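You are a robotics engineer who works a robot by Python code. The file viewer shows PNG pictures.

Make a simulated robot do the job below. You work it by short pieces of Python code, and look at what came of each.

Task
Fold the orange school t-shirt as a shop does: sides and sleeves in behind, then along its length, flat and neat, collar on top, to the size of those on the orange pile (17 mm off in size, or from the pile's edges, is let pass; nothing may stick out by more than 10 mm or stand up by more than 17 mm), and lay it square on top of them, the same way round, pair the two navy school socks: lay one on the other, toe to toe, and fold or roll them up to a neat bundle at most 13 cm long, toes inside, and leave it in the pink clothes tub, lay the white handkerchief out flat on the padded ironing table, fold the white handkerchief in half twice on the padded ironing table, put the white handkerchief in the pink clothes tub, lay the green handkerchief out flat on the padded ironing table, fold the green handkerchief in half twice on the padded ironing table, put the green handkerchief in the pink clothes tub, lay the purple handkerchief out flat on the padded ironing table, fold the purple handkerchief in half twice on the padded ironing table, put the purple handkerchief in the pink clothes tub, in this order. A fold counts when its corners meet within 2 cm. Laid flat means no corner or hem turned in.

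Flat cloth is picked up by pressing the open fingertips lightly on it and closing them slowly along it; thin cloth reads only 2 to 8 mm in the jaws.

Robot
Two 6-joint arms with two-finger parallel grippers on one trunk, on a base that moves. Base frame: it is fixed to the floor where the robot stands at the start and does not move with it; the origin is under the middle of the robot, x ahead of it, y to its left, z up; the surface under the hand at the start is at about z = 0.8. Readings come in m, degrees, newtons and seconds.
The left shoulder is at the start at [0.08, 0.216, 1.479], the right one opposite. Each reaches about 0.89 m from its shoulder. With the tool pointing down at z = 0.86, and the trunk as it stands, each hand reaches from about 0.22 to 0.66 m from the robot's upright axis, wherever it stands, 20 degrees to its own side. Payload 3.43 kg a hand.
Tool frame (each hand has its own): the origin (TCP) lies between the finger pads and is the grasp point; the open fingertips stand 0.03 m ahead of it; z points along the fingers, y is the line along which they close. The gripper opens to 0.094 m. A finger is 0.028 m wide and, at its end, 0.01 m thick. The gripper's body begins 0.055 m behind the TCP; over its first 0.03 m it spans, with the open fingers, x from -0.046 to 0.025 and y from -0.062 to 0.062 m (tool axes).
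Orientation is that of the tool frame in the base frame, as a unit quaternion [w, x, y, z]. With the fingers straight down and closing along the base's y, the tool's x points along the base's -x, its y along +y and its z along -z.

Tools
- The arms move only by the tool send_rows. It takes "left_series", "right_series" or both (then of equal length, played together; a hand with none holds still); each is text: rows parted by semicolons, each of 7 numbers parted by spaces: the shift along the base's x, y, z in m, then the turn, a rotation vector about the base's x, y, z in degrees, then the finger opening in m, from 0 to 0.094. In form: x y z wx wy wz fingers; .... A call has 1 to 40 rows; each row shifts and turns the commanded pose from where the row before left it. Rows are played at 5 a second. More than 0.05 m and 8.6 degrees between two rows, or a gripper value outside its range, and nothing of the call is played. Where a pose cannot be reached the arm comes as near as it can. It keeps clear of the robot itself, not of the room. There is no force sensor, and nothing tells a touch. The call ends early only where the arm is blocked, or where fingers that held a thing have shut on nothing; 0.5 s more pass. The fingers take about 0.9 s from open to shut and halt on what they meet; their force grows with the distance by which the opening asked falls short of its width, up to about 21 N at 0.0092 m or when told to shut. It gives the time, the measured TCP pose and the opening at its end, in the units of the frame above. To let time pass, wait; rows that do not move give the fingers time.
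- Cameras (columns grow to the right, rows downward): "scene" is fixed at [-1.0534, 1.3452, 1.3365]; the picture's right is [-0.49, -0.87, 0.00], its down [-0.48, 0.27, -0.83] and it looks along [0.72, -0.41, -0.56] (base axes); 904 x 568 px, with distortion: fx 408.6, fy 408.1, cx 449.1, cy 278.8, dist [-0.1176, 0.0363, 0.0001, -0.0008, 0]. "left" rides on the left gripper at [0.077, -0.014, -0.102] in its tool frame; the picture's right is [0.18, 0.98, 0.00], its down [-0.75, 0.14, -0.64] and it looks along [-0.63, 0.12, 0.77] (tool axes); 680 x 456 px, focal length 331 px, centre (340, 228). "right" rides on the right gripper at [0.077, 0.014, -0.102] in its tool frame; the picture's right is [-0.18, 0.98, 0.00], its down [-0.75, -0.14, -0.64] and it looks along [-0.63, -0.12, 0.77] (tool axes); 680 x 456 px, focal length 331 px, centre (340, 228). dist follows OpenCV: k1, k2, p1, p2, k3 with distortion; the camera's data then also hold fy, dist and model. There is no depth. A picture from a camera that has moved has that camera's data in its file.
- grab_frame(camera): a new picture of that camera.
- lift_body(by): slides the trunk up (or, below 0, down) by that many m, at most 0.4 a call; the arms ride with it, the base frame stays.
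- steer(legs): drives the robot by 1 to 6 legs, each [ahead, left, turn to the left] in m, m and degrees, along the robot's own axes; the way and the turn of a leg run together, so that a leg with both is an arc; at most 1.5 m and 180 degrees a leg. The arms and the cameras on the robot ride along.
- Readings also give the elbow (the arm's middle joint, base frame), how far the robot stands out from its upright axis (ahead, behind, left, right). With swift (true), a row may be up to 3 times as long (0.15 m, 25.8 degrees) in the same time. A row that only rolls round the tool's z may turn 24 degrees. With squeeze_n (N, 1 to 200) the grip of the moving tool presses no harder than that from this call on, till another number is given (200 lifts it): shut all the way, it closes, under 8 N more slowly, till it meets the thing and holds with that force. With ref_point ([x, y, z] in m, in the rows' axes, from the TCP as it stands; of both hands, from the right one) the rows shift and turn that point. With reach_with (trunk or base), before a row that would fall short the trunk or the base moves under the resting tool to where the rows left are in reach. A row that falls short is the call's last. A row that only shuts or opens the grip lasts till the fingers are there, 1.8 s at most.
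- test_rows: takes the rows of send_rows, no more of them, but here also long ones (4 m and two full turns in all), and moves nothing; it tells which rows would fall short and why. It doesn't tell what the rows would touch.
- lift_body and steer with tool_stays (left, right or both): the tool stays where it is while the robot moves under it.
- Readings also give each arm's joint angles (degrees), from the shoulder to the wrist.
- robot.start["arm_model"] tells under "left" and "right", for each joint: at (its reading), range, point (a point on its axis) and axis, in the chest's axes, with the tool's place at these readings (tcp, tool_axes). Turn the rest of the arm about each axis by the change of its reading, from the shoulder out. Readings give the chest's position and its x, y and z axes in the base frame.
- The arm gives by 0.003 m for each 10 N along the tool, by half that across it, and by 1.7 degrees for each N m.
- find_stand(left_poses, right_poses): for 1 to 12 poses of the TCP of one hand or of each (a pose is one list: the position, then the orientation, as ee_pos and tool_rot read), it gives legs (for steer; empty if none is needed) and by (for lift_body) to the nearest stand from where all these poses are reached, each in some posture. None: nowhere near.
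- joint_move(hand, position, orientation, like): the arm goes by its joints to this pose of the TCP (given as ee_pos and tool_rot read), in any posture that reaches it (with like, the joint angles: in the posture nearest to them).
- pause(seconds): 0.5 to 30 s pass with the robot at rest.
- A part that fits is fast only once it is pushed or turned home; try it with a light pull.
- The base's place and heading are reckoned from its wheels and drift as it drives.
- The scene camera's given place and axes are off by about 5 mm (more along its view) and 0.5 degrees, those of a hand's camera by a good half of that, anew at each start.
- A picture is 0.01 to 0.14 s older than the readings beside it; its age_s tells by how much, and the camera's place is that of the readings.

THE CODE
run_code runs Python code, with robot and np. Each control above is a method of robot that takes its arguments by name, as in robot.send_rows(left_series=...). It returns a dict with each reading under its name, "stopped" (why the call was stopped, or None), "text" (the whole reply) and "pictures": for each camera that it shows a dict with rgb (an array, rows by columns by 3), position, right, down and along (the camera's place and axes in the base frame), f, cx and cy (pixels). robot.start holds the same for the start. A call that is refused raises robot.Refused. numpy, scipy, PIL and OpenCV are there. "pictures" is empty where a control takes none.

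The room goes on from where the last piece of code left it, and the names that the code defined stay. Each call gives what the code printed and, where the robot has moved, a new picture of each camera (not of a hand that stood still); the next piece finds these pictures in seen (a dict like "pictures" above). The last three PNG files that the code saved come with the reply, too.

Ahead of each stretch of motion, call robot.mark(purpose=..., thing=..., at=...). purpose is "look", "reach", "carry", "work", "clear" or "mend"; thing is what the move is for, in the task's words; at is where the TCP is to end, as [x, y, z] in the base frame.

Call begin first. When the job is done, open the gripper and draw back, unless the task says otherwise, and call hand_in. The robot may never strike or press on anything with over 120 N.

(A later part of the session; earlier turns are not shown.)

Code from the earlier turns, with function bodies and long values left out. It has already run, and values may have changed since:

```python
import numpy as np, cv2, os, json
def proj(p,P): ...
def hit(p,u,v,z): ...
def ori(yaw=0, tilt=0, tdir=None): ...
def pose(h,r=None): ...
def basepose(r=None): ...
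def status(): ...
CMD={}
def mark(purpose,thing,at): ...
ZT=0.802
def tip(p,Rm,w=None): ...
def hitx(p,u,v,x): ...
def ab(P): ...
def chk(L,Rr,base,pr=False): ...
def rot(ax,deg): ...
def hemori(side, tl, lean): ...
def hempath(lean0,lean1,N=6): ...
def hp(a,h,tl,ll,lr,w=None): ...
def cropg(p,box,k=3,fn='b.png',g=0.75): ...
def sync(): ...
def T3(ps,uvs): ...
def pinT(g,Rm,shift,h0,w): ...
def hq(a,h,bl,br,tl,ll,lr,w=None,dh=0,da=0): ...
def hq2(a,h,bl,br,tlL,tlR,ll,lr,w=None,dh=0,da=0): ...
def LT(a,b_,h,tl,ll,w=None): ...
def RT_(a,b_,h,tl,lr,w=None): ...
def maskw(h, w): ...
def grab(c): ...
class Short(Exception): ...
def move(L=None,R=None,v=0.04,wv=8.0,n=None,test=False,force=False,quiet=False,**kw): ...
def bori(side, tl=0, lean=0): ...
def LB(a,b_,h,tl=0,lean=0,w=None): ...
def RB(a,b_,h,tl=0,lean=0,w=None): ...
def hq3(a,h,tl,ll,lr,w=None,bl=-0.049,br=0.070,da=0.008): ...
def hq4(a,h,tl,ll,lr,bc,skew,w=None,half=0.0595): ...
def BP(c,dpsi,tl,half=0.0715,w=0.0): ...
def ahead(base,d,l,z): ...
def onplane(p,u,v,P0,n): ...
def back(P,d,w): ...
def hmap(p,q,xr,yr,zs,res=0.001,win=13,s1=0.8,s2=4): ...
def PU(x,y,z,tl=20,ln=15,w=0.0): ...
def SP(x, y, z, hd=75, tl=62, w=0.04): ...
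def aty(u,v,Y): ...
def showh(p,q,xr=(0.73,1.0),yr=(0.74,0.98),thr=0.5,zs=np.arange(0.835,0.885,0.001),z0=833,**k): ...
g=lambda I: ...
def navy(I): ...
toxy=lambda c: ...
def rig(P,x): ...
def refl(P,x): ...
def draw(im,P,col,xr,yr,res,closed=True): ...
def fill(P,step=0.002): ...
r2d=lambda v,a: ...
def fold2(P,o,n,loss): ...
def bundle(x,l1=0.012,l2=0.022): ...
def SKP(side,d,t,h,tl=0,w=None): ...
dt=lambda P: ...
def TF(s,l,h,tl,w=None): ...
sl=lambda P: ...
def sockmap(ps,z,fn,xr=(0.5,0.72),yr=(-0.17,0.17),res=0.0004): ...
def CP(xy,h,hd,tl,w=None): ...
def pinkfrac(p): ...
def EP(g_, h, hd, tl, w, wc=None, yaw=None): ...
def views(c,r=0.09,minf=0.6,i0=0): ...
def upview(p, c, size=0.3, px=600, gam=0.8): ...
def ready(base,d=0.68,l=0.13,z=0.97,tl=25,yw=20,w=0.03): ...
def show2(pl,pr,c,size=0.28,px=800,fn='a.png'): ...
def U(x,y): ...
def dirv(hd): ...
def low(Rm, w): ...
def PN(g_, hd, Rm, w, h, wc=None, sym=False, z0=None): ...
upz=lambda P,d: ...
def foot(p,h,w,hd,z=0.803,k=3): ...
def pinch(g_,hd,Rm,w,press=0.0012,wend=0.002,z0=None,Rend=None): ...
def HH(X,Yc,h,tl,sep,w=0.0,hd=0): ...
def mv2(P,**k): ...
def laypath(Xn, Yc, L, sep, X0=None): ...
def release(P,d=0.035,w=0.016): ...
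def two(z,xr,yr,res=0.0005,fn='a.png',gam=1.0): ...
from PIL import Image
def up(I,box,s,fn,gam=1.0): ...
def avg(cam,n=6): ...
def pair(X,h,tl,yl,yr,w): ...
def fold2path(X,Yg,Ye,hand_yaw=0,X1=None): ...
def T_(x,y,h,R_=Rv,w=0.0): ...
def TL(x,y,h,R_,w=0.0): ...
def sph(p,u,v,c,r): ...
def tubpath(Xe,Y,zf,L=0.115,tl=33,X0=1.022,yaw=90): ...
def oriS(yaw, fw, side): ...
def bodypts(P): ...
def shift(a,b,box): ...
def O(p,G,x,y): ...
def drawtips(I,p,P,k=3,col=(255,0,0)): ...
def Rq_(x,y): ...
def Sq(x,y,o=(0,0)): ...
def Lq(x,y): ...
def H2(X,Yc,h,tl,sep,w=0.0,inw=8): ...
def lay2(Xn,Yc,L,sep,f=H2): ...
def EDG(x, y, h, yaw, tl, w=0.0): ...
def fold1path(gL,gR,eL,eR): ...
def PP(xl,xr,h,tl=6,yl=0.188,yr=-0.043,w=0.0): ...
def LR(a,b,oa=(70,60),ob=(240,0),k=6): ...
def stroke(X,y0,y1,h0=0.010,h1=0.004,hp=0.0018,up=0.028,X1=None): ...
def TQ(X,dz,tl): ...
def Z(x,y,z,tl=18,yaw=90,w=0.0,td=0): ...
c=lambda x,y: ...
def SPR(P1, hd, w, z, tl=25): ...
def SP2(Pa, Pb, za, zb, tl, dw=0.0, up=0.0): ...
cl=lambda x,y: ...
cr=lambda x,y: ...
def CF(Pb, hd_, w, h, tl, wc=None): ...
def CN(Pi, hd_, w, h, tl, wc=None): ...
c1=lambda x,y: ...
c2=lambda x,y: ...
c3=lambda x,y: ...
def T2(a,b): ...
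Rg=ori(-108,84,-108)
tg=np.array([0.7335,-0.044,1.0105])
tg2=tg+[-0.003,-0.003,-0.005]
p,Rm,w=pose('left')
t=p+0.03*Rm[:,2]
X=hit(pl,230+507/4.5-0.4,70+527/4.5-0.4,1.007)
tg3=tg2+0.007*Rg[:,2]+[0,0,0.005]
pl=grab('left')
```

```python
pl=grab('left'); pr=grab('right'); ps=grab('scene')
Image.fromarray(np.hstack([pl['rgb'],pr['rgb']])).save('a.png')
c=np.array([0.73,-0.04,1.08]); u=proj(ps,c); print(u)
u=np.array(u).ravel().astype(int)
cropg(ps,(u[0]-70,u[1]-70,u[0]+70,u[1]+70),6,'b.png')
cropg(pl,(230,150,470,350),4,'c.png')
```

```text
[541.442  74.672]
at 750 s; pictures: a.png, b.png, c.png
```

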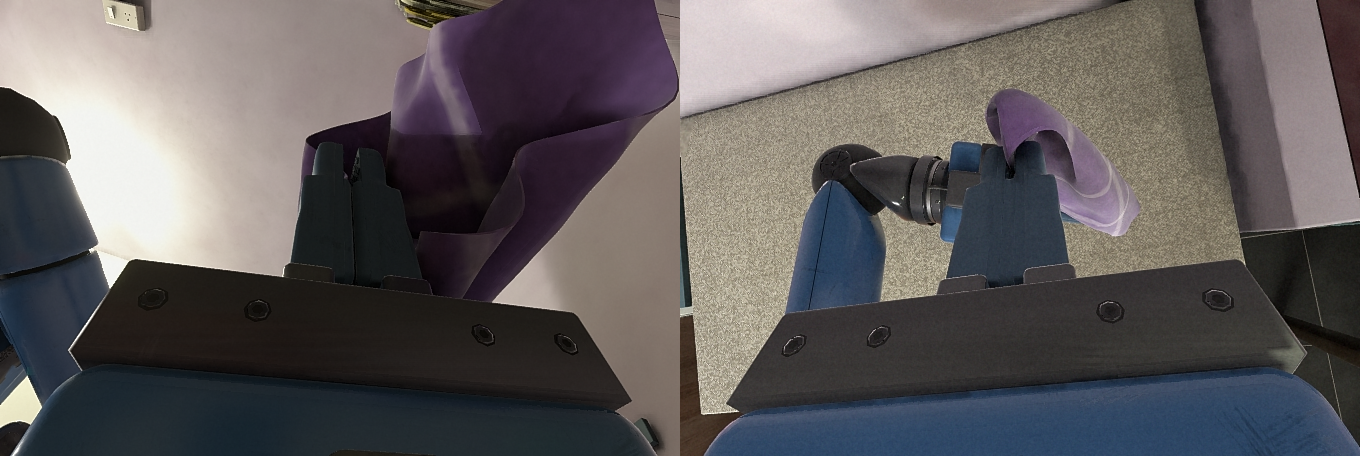

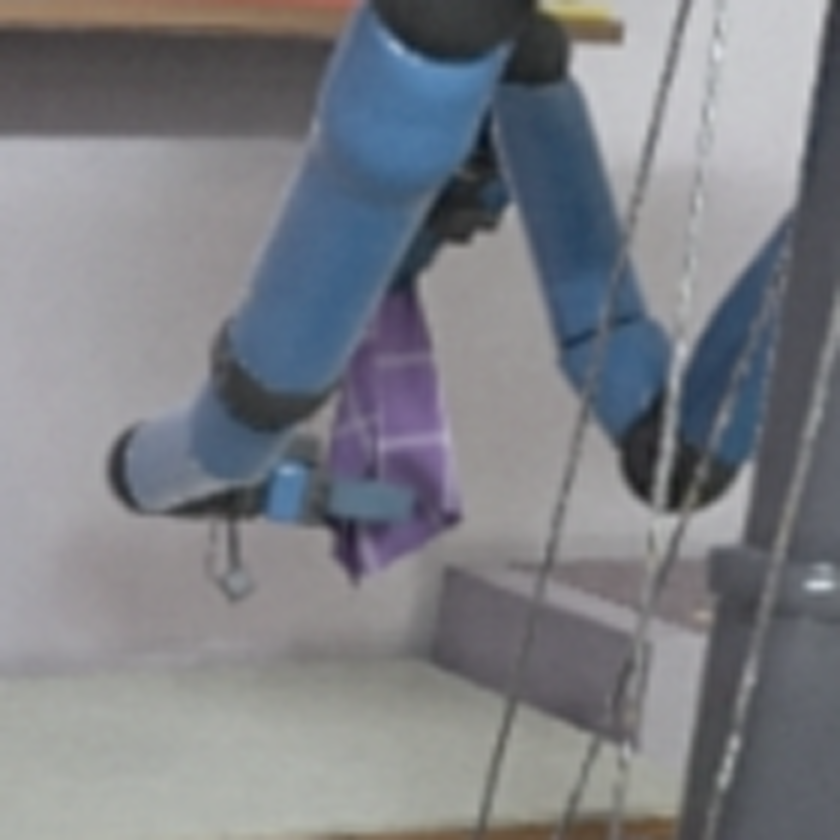

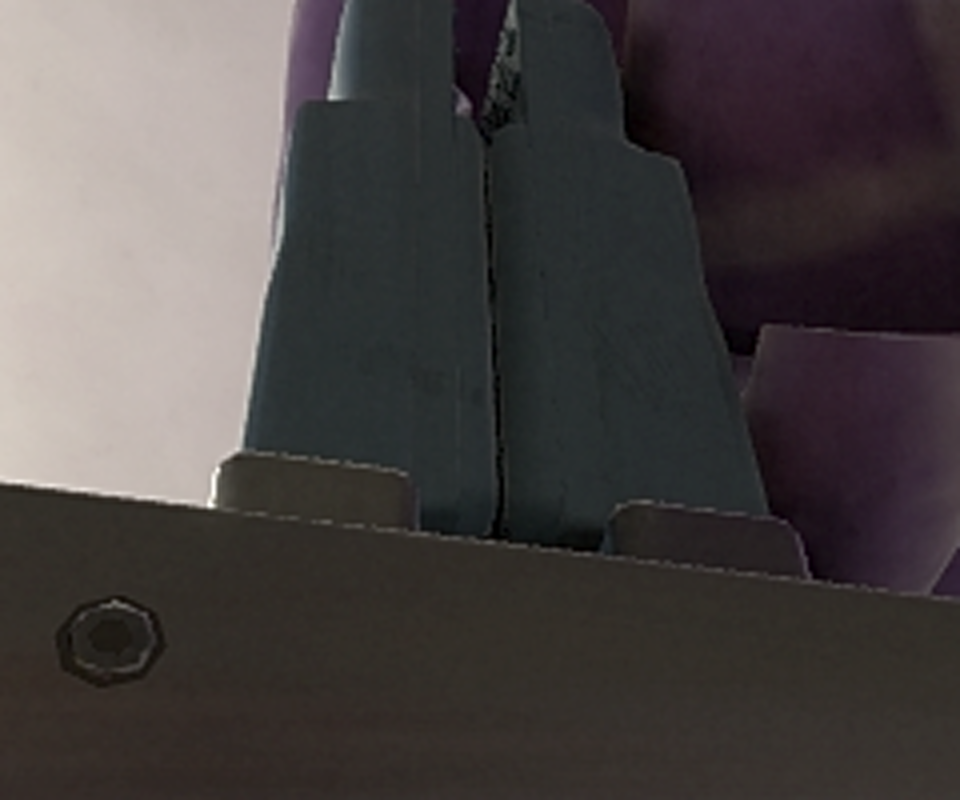

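```python
KL=[tip((0.735,0.03,1.02),ori(-102,78,-102),0.0),tip((0.71,0.11,1.06),ori(-93,55,-85),0.0),tip((0.63,0.155,1.09),ori(-90,35,-30),0.0),tip((0.58,0.165,1.09),ori(-90,35,0),0.0)]
KR=[tip((0.73,-0.03,1.18),ori(140,41,0),0.0),tip((0.70,-0.04,1.15),ori(80,37,0),0.0),tip((0.63,-0.04,1.11),ori(20,35,0),0.0),tip((0.58,-0.04,1.09),ori(0,35,0),0.0)]
b=basepose(); print(b)
print(chk(KL,KR,b,True))
print(CMD['left'][2],CMD['right'][2])
print(move(L=KL,R=KR,wv=12,test=True,swift=True))
```

```text
(np.float64(0.16908004651048014), np.float64(0.025911925285741835), np.float64(-0.1999999999999993), np.float64(1.4091))
[   2.   31.    0.   57.   77. -103.  -95.] [ -26.   24.    0.  128.  -18. -113. -127.] (0, 0, 144)
[   8.   19.    0.  100.   59. -108.  -76.] [ -26.   19.    0.  131.  -17. -115.  -66.] (0, 1, 148)
[  -4.    2.    0.  142.   16. -111.  -76.] [ -31.    8.    0.  139.  -19. -115.   -2.] (0, 0, 101)
[ -22.   -3.    0.  147.  -15. -114.  -77.] [ -37.   -1.    0.  145.  -22. -113.   23.] (19, 0, 73)
[(0, 0, 144), (0, 1, 148), (0, 0, 101), (19, 0, 73)]
0.0 0.0
18 rows [4, 6, 6, 2] left hand would fall short: row 17, 18 (row 17: joint 3 at its end (1 is at the shoulder); short by 0.004 m and 1.0 degrees; the last pose is in reach with the trunk moved by 0.05 m; with reach_with the robot looks for a place from which the rows are in reach)
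False
at 753 s; pictures: scene
```

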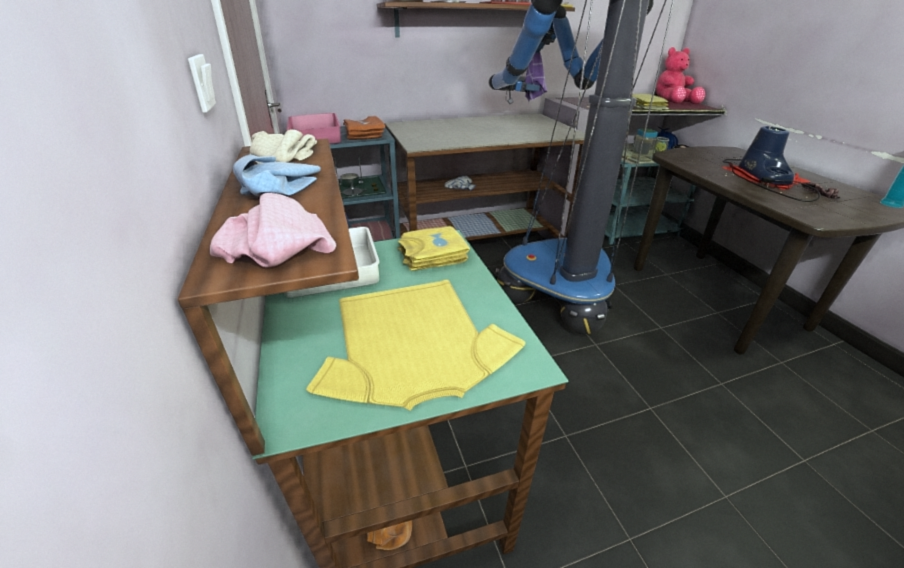

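```python
mark('work','purple handkerchief',(0.735,0.03,1.02))
r=move(L=KL[:1],R=KR[:1],v=0.025,wv=8)
pl=grab('left'); pr=grab('right'); ps=grab('scene')
Image.fromarray(np.hstack([pl['rgb'],pr['rgb']])).save('a.png')
cropg(ps,(u[0]-70,u[1]-70,u[0]+70,u[1]+70),6,'b.png')
```

```text
left tip [0.7349 0.0302 1.0199] err mm [-0.2  0.2  0.1] deg 0.3 w 0.0051 t 754.8
right tip [ 0.7305 -0.0298  1.1805] err mm [0.4 0.3 0.5] deg 0.3 w 0.0022 t 754.8
at 755 s; pictures: scene, right, left, a.png, b.png
```

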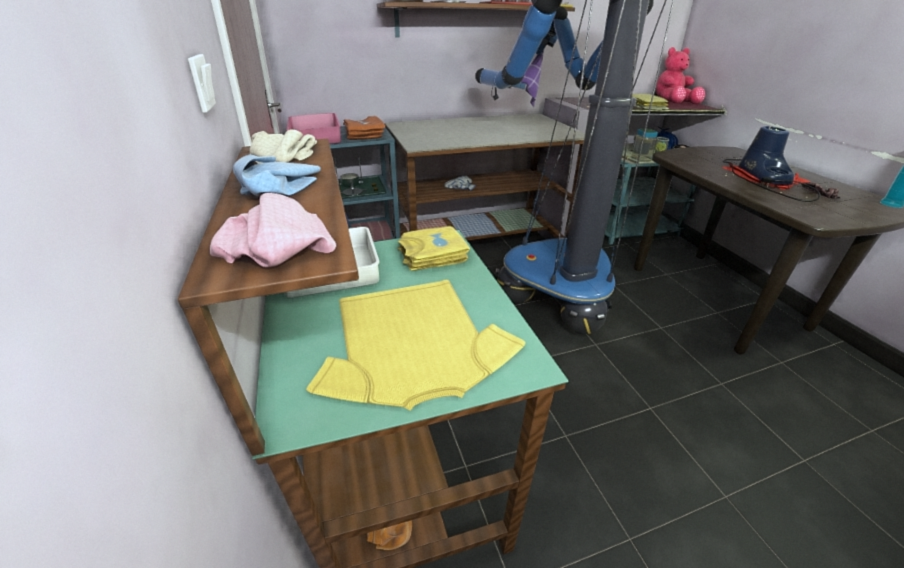

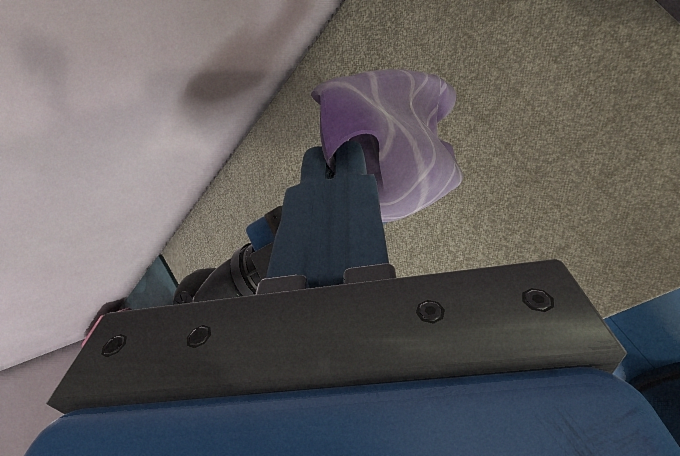

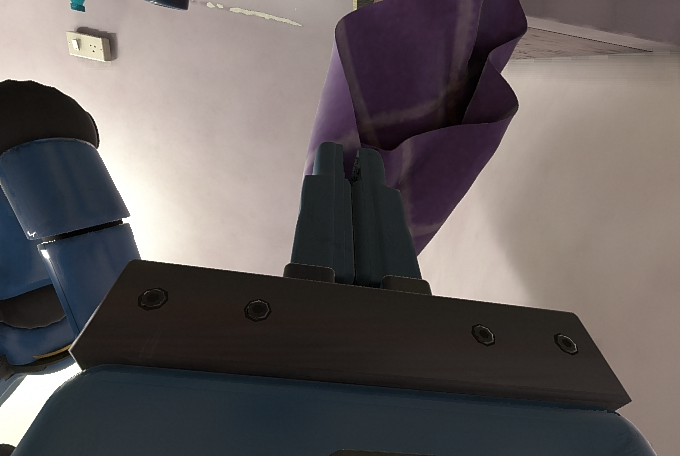

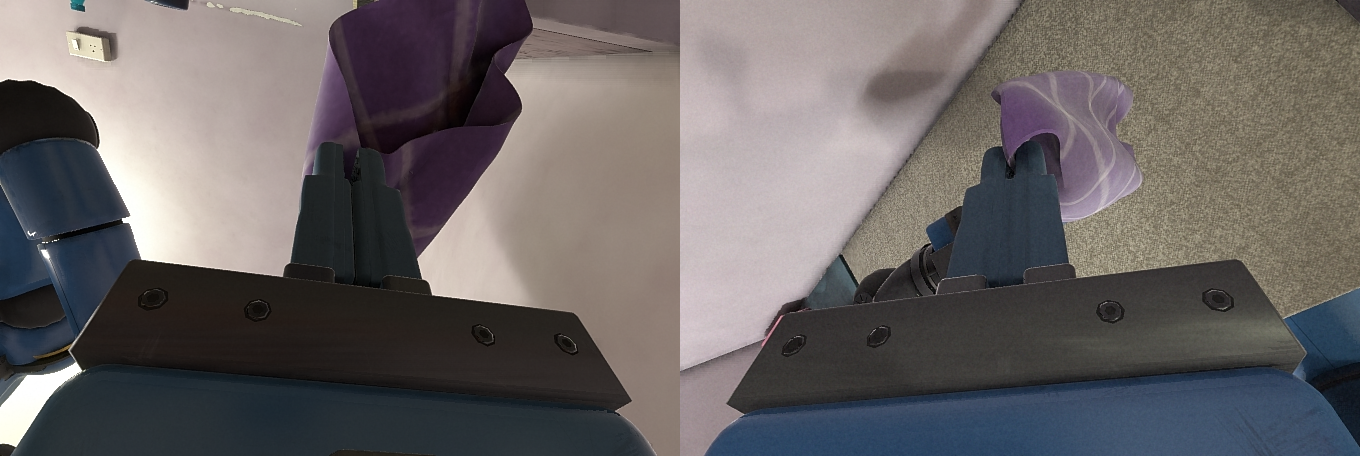

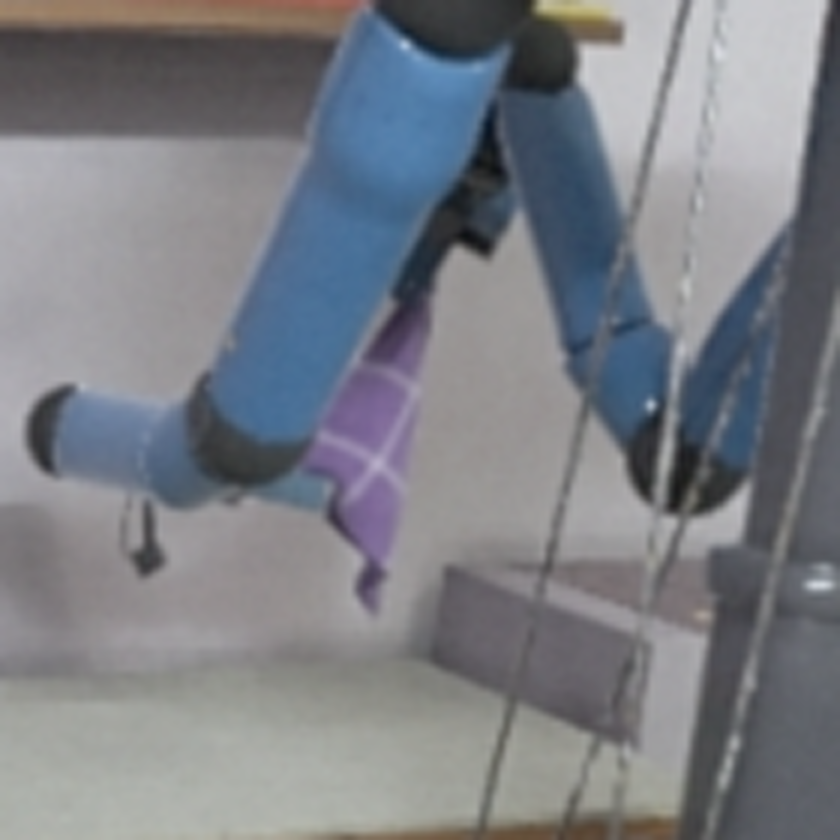

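```python
pl=avg('left',4); pr=avg('right',4)
cropg(pl,(280,60,480,260),5,'a.png',0.55)
cropg(pr,(270,50,490,250),4,'b.png',0.7)
```

```text
at 758 s; pictures: a.png, b.png
```

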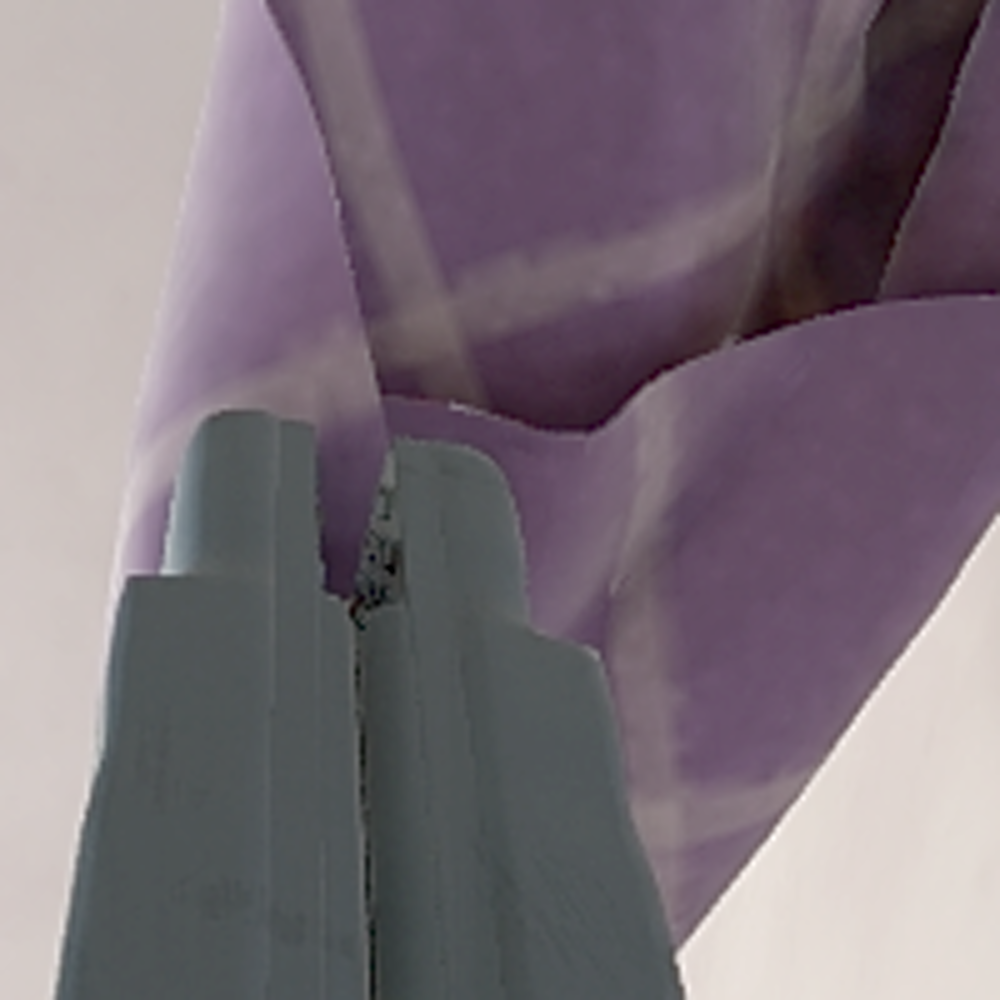

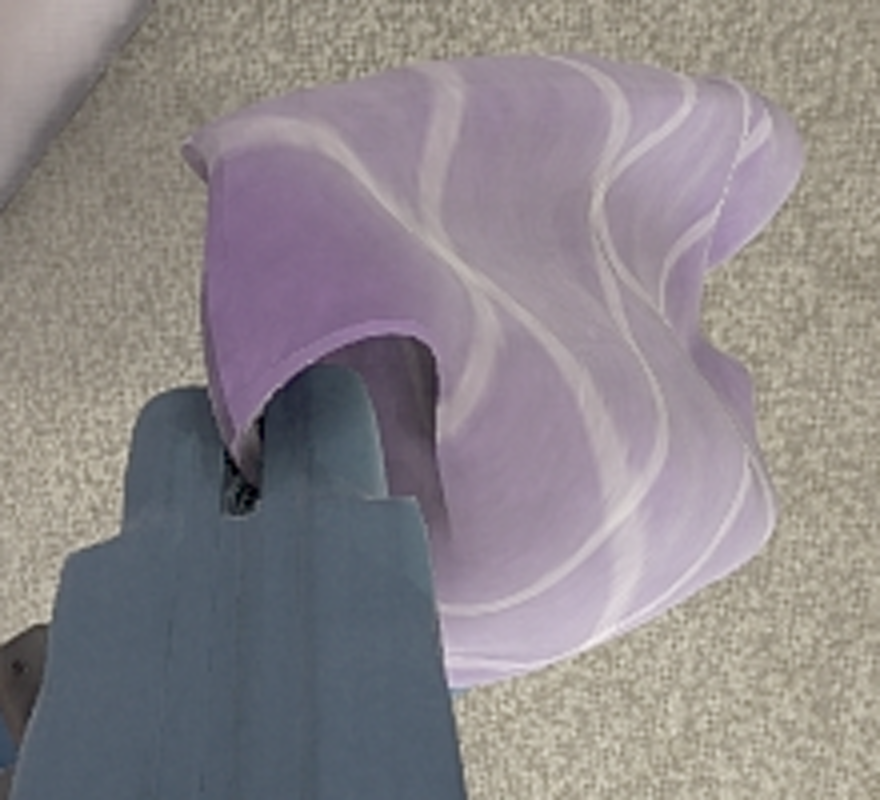

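```python
mark('work','purple handkerchief',(0.71,0.11,1.06))
r=move(L=KL[1:2],R=KR[1:2],v=0.025,wv=8)
pl=grab('left'); pr=grab('right'); ps=grab('scene')
Image.fromarray(np.hstack([pl['rgb'],pr['rgb']])).save('a.png')
cropg(ps,(u[0]-80,u[1]-70,u[0]+60,u[1]+70),6,'b.png')
```

```text
left tip [0.7105 0.1102 1.0606] err mm [0.3 0.1 0.7] deg 0.5 w 0.0050 t 760.3
right tip [ 0.7006 -0.0402  1.1507] err mm [ 0.6 -0.2  0.7] deg 0.3 w 0.0022 t 760.3
at 761 s; pictures: scene, right, left, a.png, b.png
```

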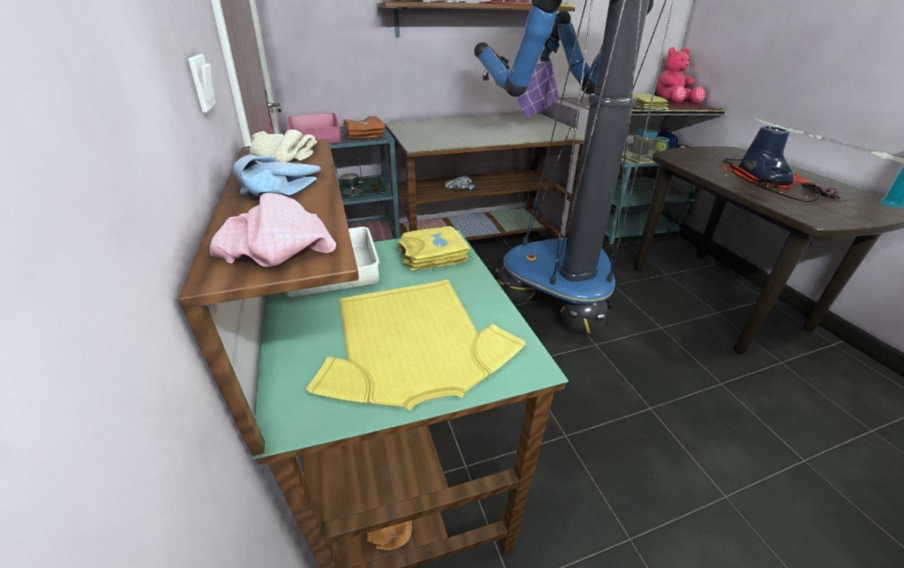

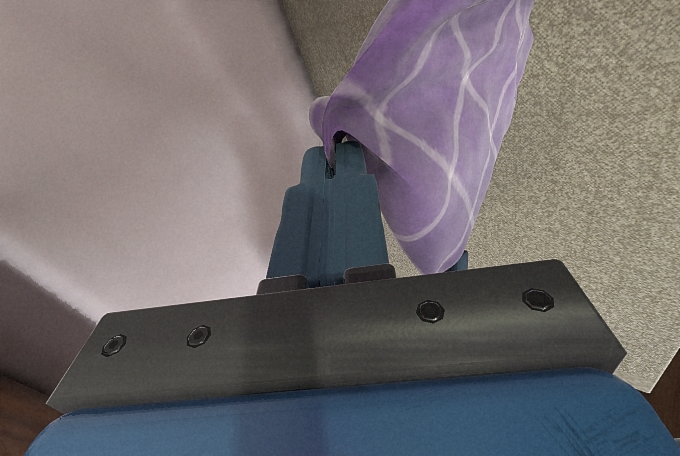

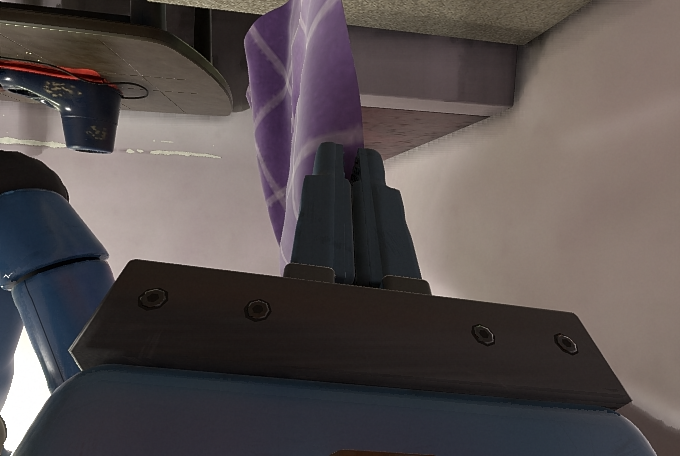

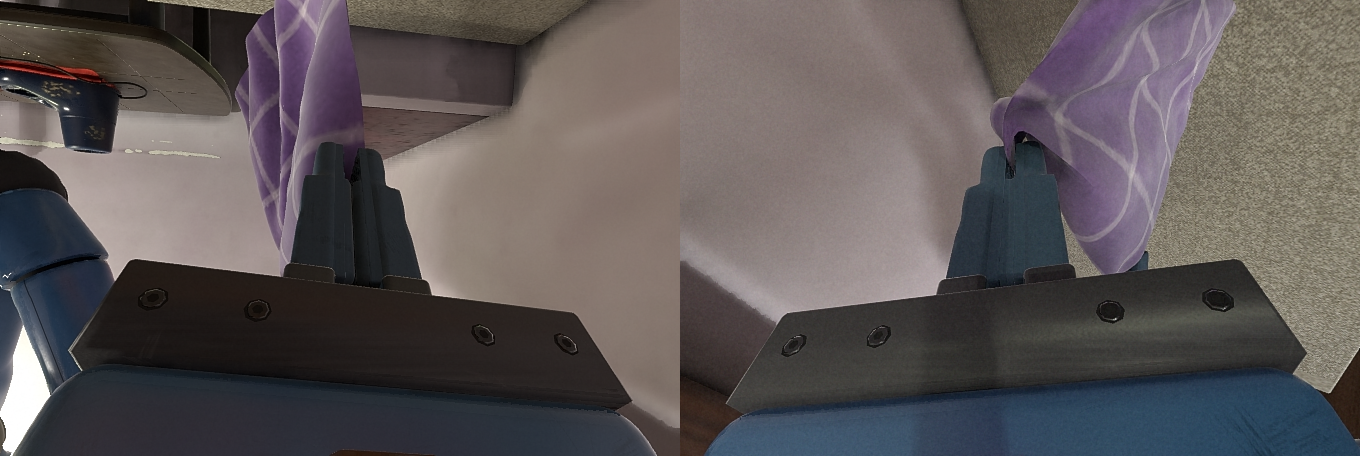

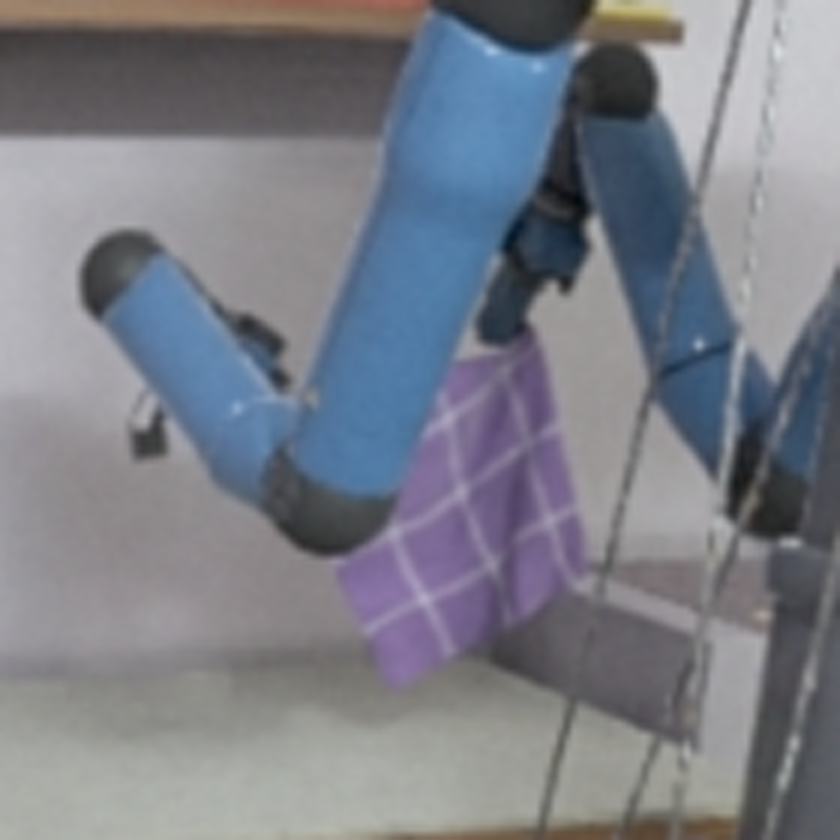

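```python
pl=avg('left',3); pr=avg('right',3); ps=avg('scene',4)
Image.fromarray(np.hstack([pl['rgb'][::-1,::-1],pr['rgb'][::-1,::-1]])).save('a.png')
cropg(ps,(u[0]-50,u[1]-30,u[0]+40,u[1]+60),9,'b.png')
cropg(pr,(280,60,440,220),6,'c.png',0.7)
print(status())
```

```text
left [0.7081 0.1346 1.0779] z-axis [ 0.079 -0.813 -0.577] yaw -89.2 w 0.005 q [7.9, 18.4, 0.0, 100.1, 58.9, -107.6, -75.4]
right [ 0.6825 -0.0402  1.1747] z-axis [ 0.6   -0.001 -0.8  ] yaw 77.9 w 0.0022 q [-25.9, 19.7, 0.0, 130.9, -16.9, -115.5, -66.6]
base [ 0.1692  0.026  -0.2     1.4091] t 760.3 stopped None
None
at 765 s; pictures: a.png, b.png, c.png
```

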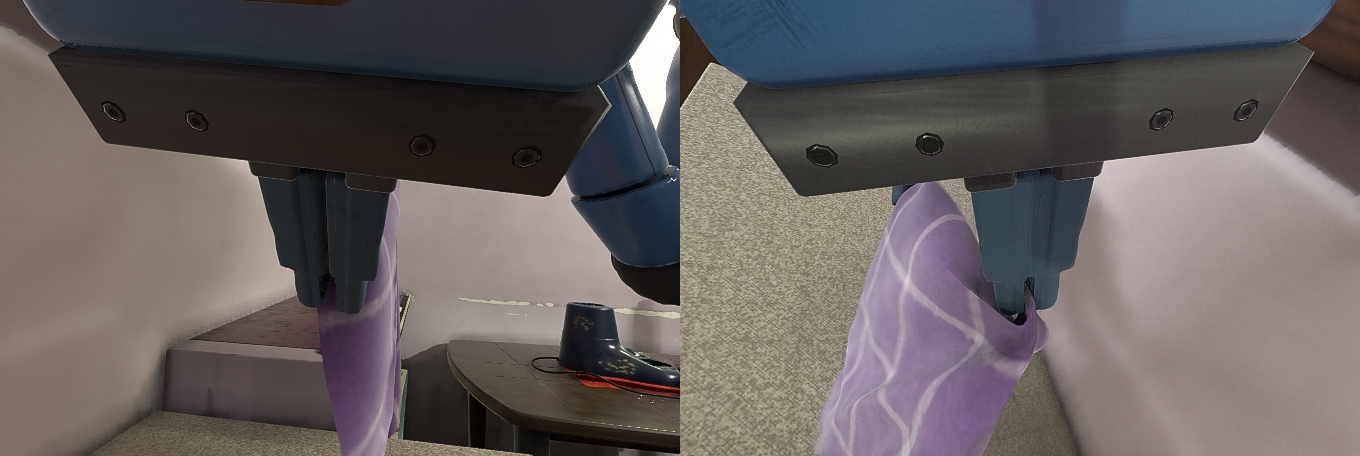

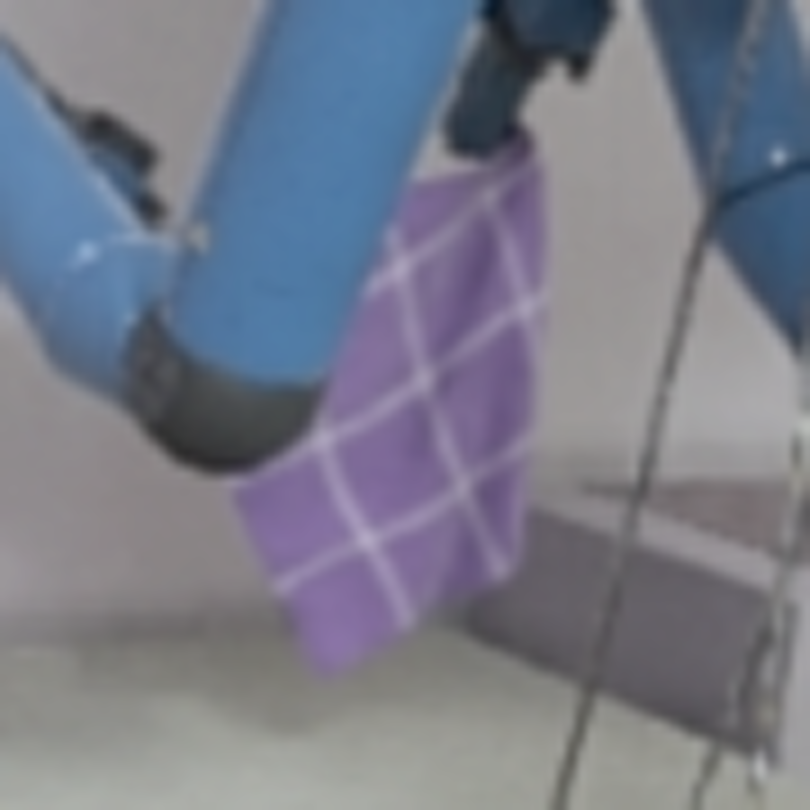

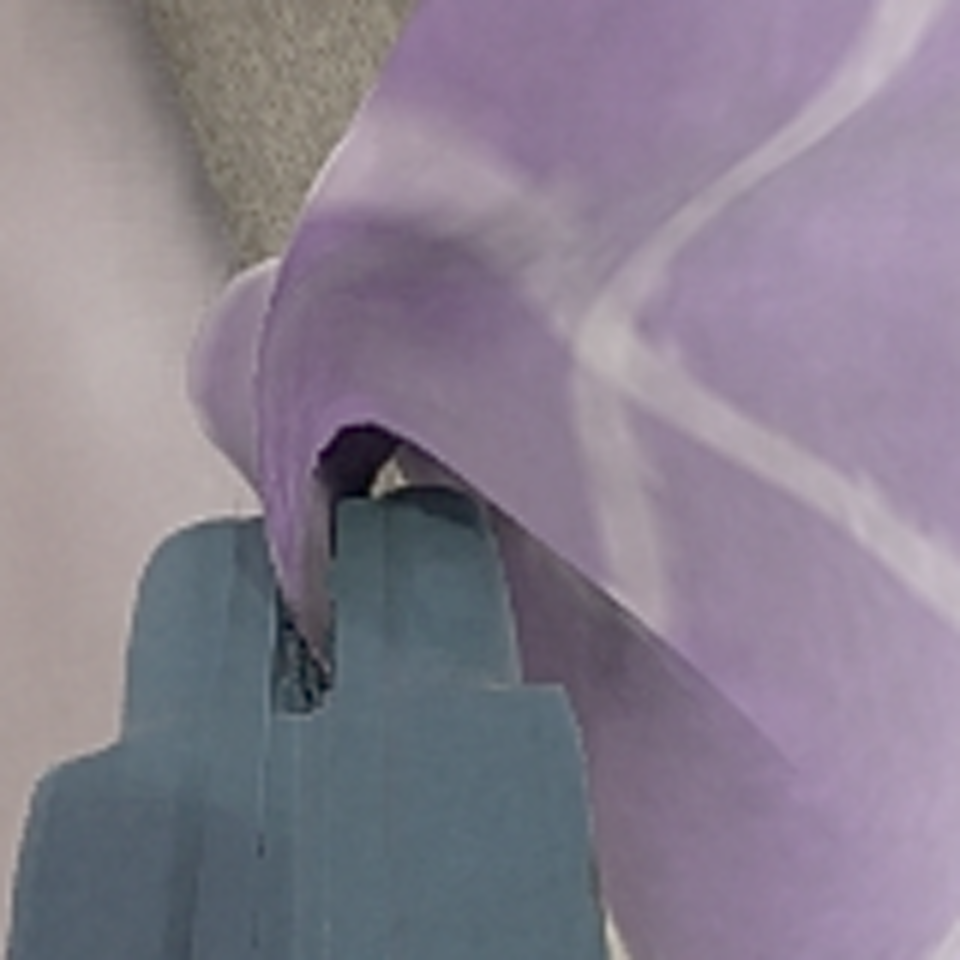

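```python
mark('work','purple handkerchief',(0.68,0.16,1.10))
L1=[tip((0.68,0.16,1.10),ori(-90,33,-25),0.0)]; R1=[tip((0.68,-0.045,1.10),ori(0,33,0),0.0)]
print(chk(L1,R1,basepose(),True))
r=move(L=L1,R=R1,v=0.025,wv=8)
pl=grab('left'); pr=grab('right'); ps=grab('scene')
Image.fromarray(np.hstack([pl['rgb'][::-1,::-1],pr['rgb'][::-1,::-1]])).save('a.png')
cropg(ps,(u[0]-50,u[1]-30,u[0]+40,u[1]+60),9,'b.png')
```

```text
[  -5.   10.    0.  134.   12. -113.  -77.] [ -26.   13.    0.  130.  -15. -112.   16.] (0, 0, 105)
[(0, 0, 105)]
left tip [0.6791 0.1597 1.1017] err mm [-1.  -0.6  1.6] deg 0.6 w 0.0050 t 767.4
right tip [ 0.6806 -0.0455  1.1015] err mm [ 0.7 -0.5  1.5] deg 0.3 w 0.0021 t 767.4
at 768 s; pictures: scene, right, left, a.png, b.png
```

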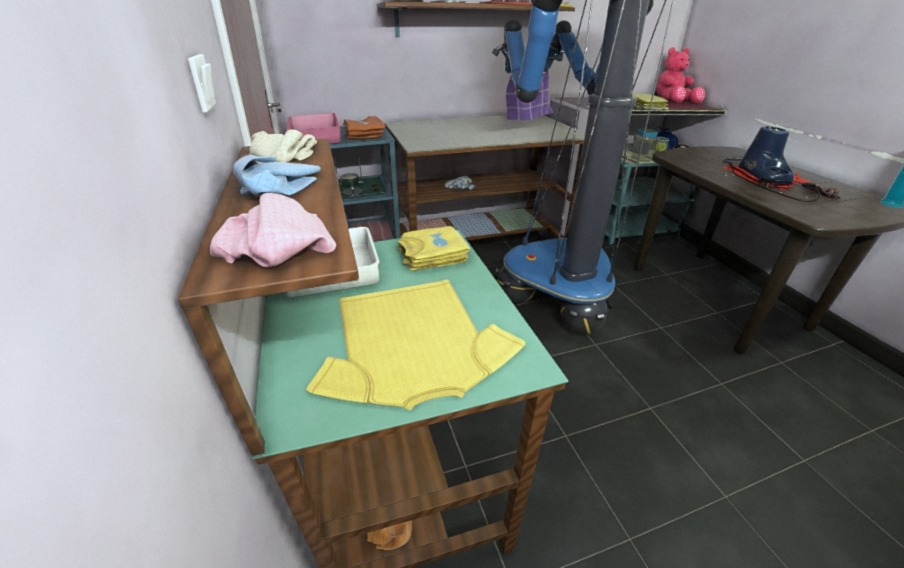

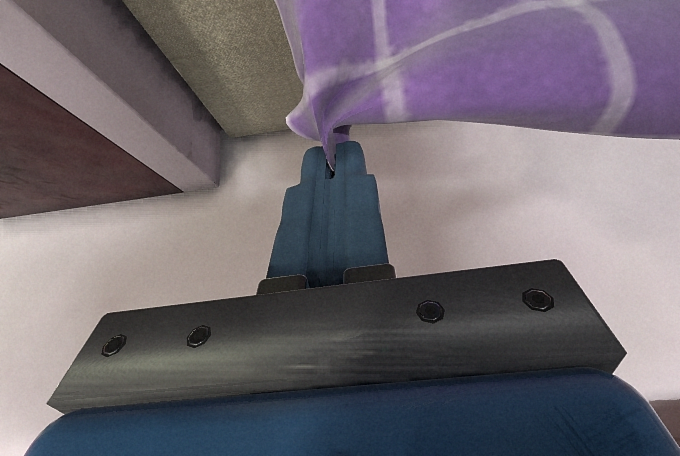

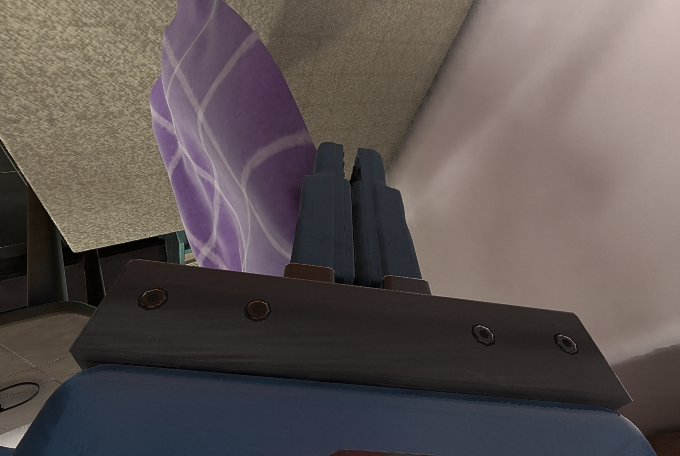

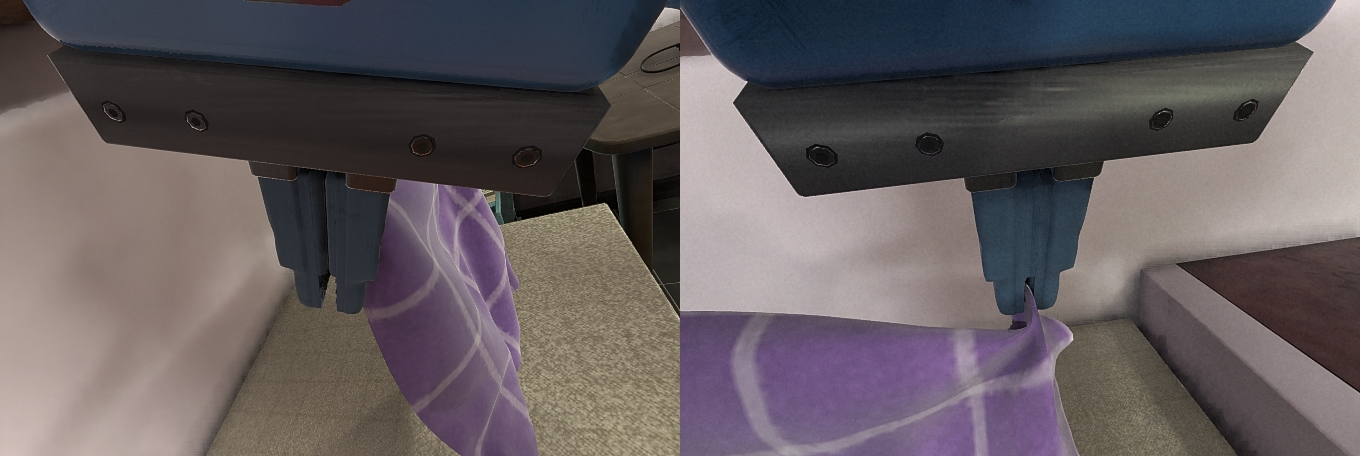

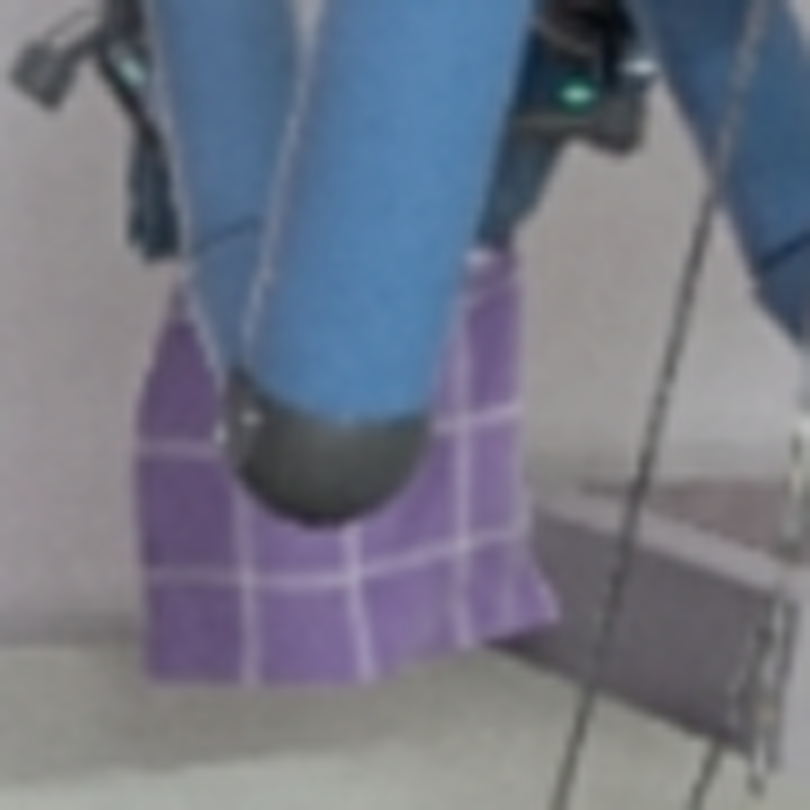

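```python
pl=avg('left',3); pr=avg('right',3); ps=avg('scene',4)
Image.fromarray(np.hstack([pl['rgb'][::-1,::-1],pr['rgb'][::-1,::-1]])).save('a.png')
cropg(ps,(u[0]-50,u[1]-30,u[0]+40,u[1]+60),9,'b.png')
cropg(pr,(250,40,410,200),6,'c.png',0.7)
print(u)
for (x,y) in [(148,682),(560,620),(140,445),(145,577),(245,682),(368,678),(465,645),(520,412),(525,535),(175,290),(515,255)]:
    print((x,y),hitx(ps,u[0]-50+x/9+3.2-0.45,u[1]-30+y/9+0.3-0.45,0.675))
```

```text
[541  74]
(148, 682) [0.675  0.147  0.8701]
(560, 620) [ 0.675  -0.1195  0.8941]
(140, 445) [0.675  0.1618 1.0014]
(145, 577) [0.675  0.1534 0.9292]
(245, 682) [0.675  0.0851 0.867 ]
(368, 678) [0.675  0.0051 0.8656]
(465, 645) [ 0.675  -0.0572  0.882 ]
(520, 412) [ 0.675  -0.0768  1.0131]
(525, 535) [ 0.675  -0.0892  0.944 ]
(175, 290) [0.675  0.1467 1.0828]
(515, 255) [ 0.675  -0.0627  1.0984]
at 772 s; pictures: a.png, b.png, c.png
```

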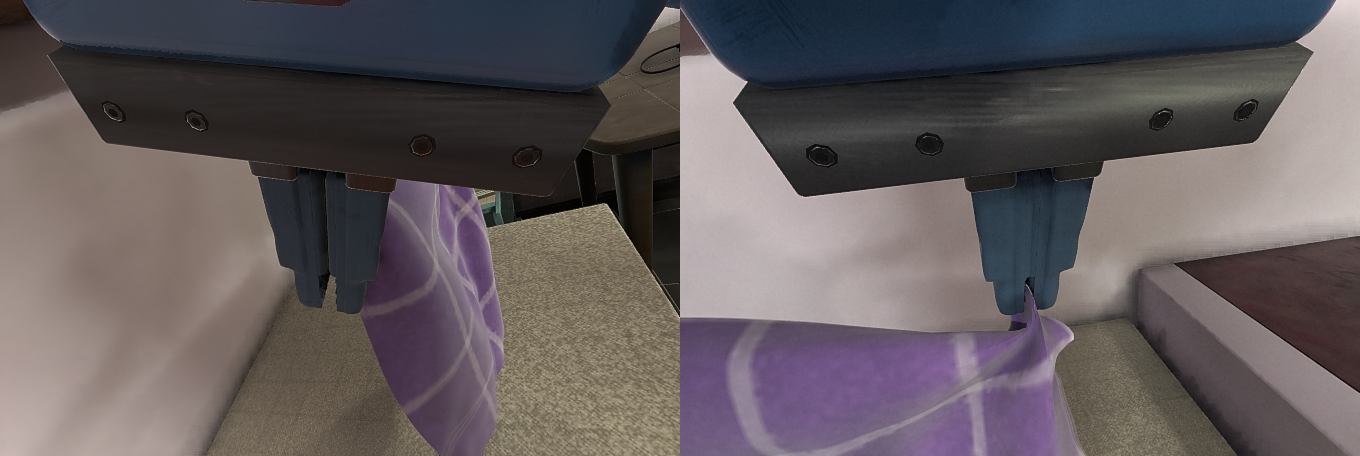

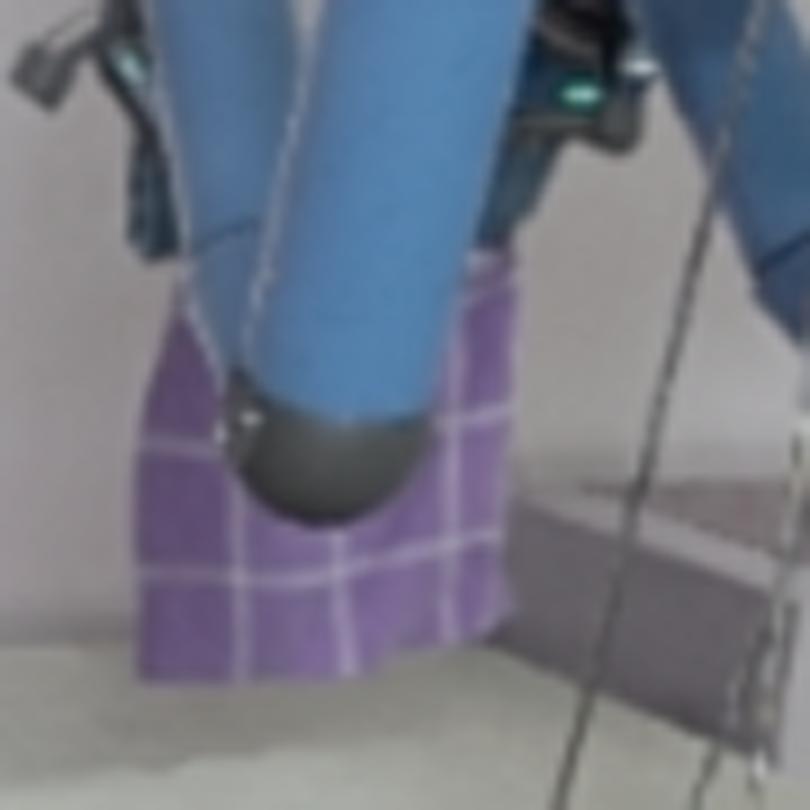

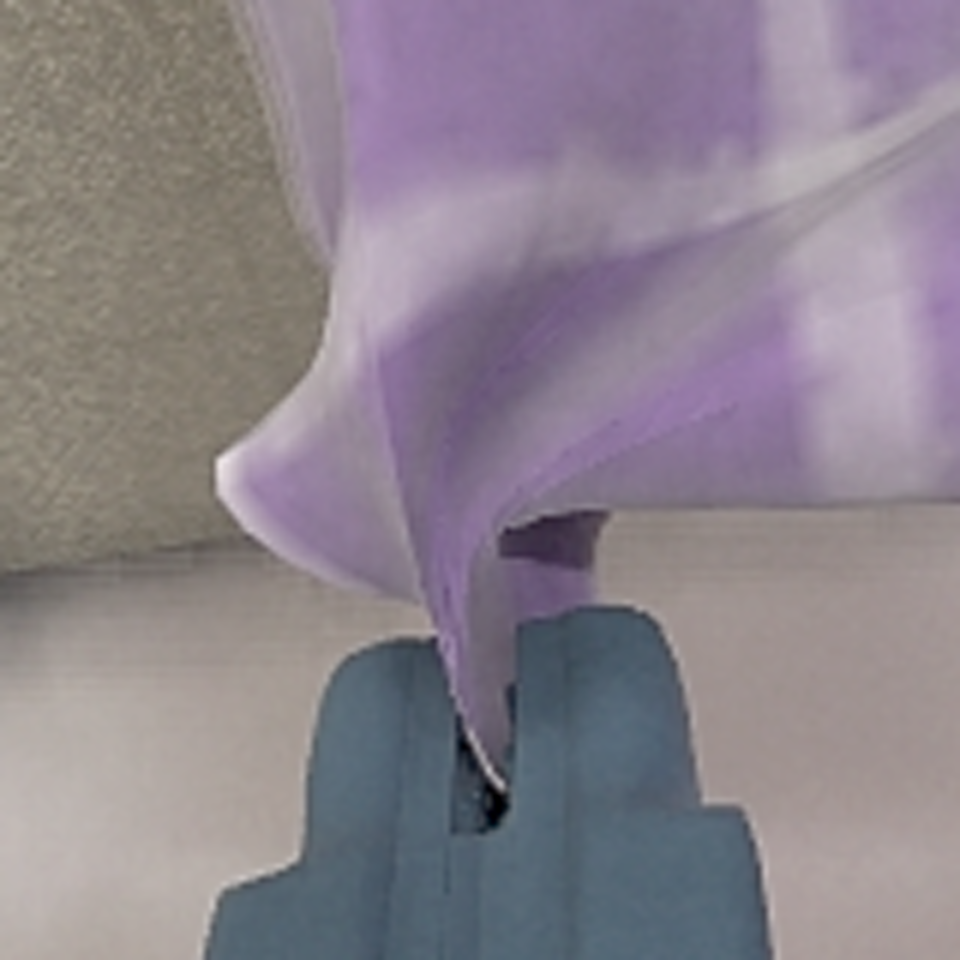

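```python
b=basepose()
def HP(X,h,tl,Yc=0.065,sep=0.212,dx=0.015,w=0.0,inw=0):
    return tip((X+dx,Yc+sep/2,ZT+h),oriS(-90,tl,0) if False else ori(-90,tl,-inw),w),tip((X,Yc-sep/2,ZT+h),ori(0,tl,0),w)
for cz in (1.35,1.41,1.45):
    bb=(b[0],b[1],b[2],cz)
    for X in (0.55,0.58,0.61):
        o=[]
        for tl in (20,30,40,50,60):
            P=HP(X,0.25,tl); o.append(chk([P[0]],[P[1]],bb)[0])
        print(cz,X,o)
    for X in (0.80,0.84,0.87):
        o=[]
        for tl in (-15,0,10,20,30):
            P=HP(X,0.012,tl); o.append(chk([P[0]],[P[1]],bb)[0])
        print(cz,'end',X,o)
```

```text
1.35 0.55 [(51, 48, 89), (40, 27, 70), (45, 19, 48), (48, 19, 40), (35, 10, 68)]
1.35 0.58 [(42, 45, 98), (21, 19, 89), (25, 4, 75), (32, 7, 65), (23, 0, 80)]
1.35 0.61 [(40, 42, 96), (14, 16, 91), (3, 0, 87), (12, 0, 84), (7, 0, 86)]
1.35 end 0.8 [(12, 12, 92), (0, 0, 88), (0, 0, 88), (0, 0, 88), (0, 0, 88)]
1.35 end 0.84 [(36, 35, 99), (0, 0, 88), (0, 0, 88), (0, 0, 88), (0, 0, 88)]
1.35 end 0.87 [(54, 53, 103), (16, 16, 93), (0, 0, 88), (0, 0, 88), (0, 0, 88)]
1.41 0.55 [(15, 19, 94), (6, 0, 86), (14, 0, 83), (9, 0, 86), (0, 0, 89)]
1.41 0.58 [(14, 17, 92), (0, 0, 88), (0, 0, 88), (0, 0, 88), (0, 0, 89)]
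1.41 0.61 [(12, 14, 91), (0, 0, 88), (0, 0, 88), (0, 0, 88), (0, 0, 89)]
1.41 end 0.8 [(31, 31, 98), (0, 0, 88), (0, 0, 88), (0, 0, 88), (0, 0, 88)]
1.41 end 0.84 [(54, 54, 104), (18, 18, 94), (0, 0, 88), (0, 0, 88), (0, 0, 88)]
1.41 end 0.87 [(73, 72, 108), (36, 36, 100), (13, 14, 93), (0, 0, 88), (0, 0, 88)]
1.45 0.55 [(0, 0, 88), (0, 0, 88), (0, 0, 88), (0, 0, 88), (0, 0, 89)]
1.45 0.58 [(0, 0, 88), (0, 0, 88), (0, 0, 88), (0, 0, 88), (0, 0, 89)]
1.45 0.61 [(0, 0, 88), (0, 0, 88), (0, 0, 88), (0, 0, 88), (0, 0, 89)]
1.45 end 0.8 [(46, 46, 102), (10, 11, 92), (0, 0, 88), (0, 0, 88), (0, 0, 88)]
1.45 end 0.84 [(69, 69, 108), (34, 34, 99), (11, 13, 93), (0, 0, 88), (0, 0, 88)]
1.45 end 0.87 [(87, 87, 112), (52, 52, 105), (31, 31, 99), (11, 13, 93), (0, 0, 88)]
at 772 s; pictures: none, as the robot has not moved
```

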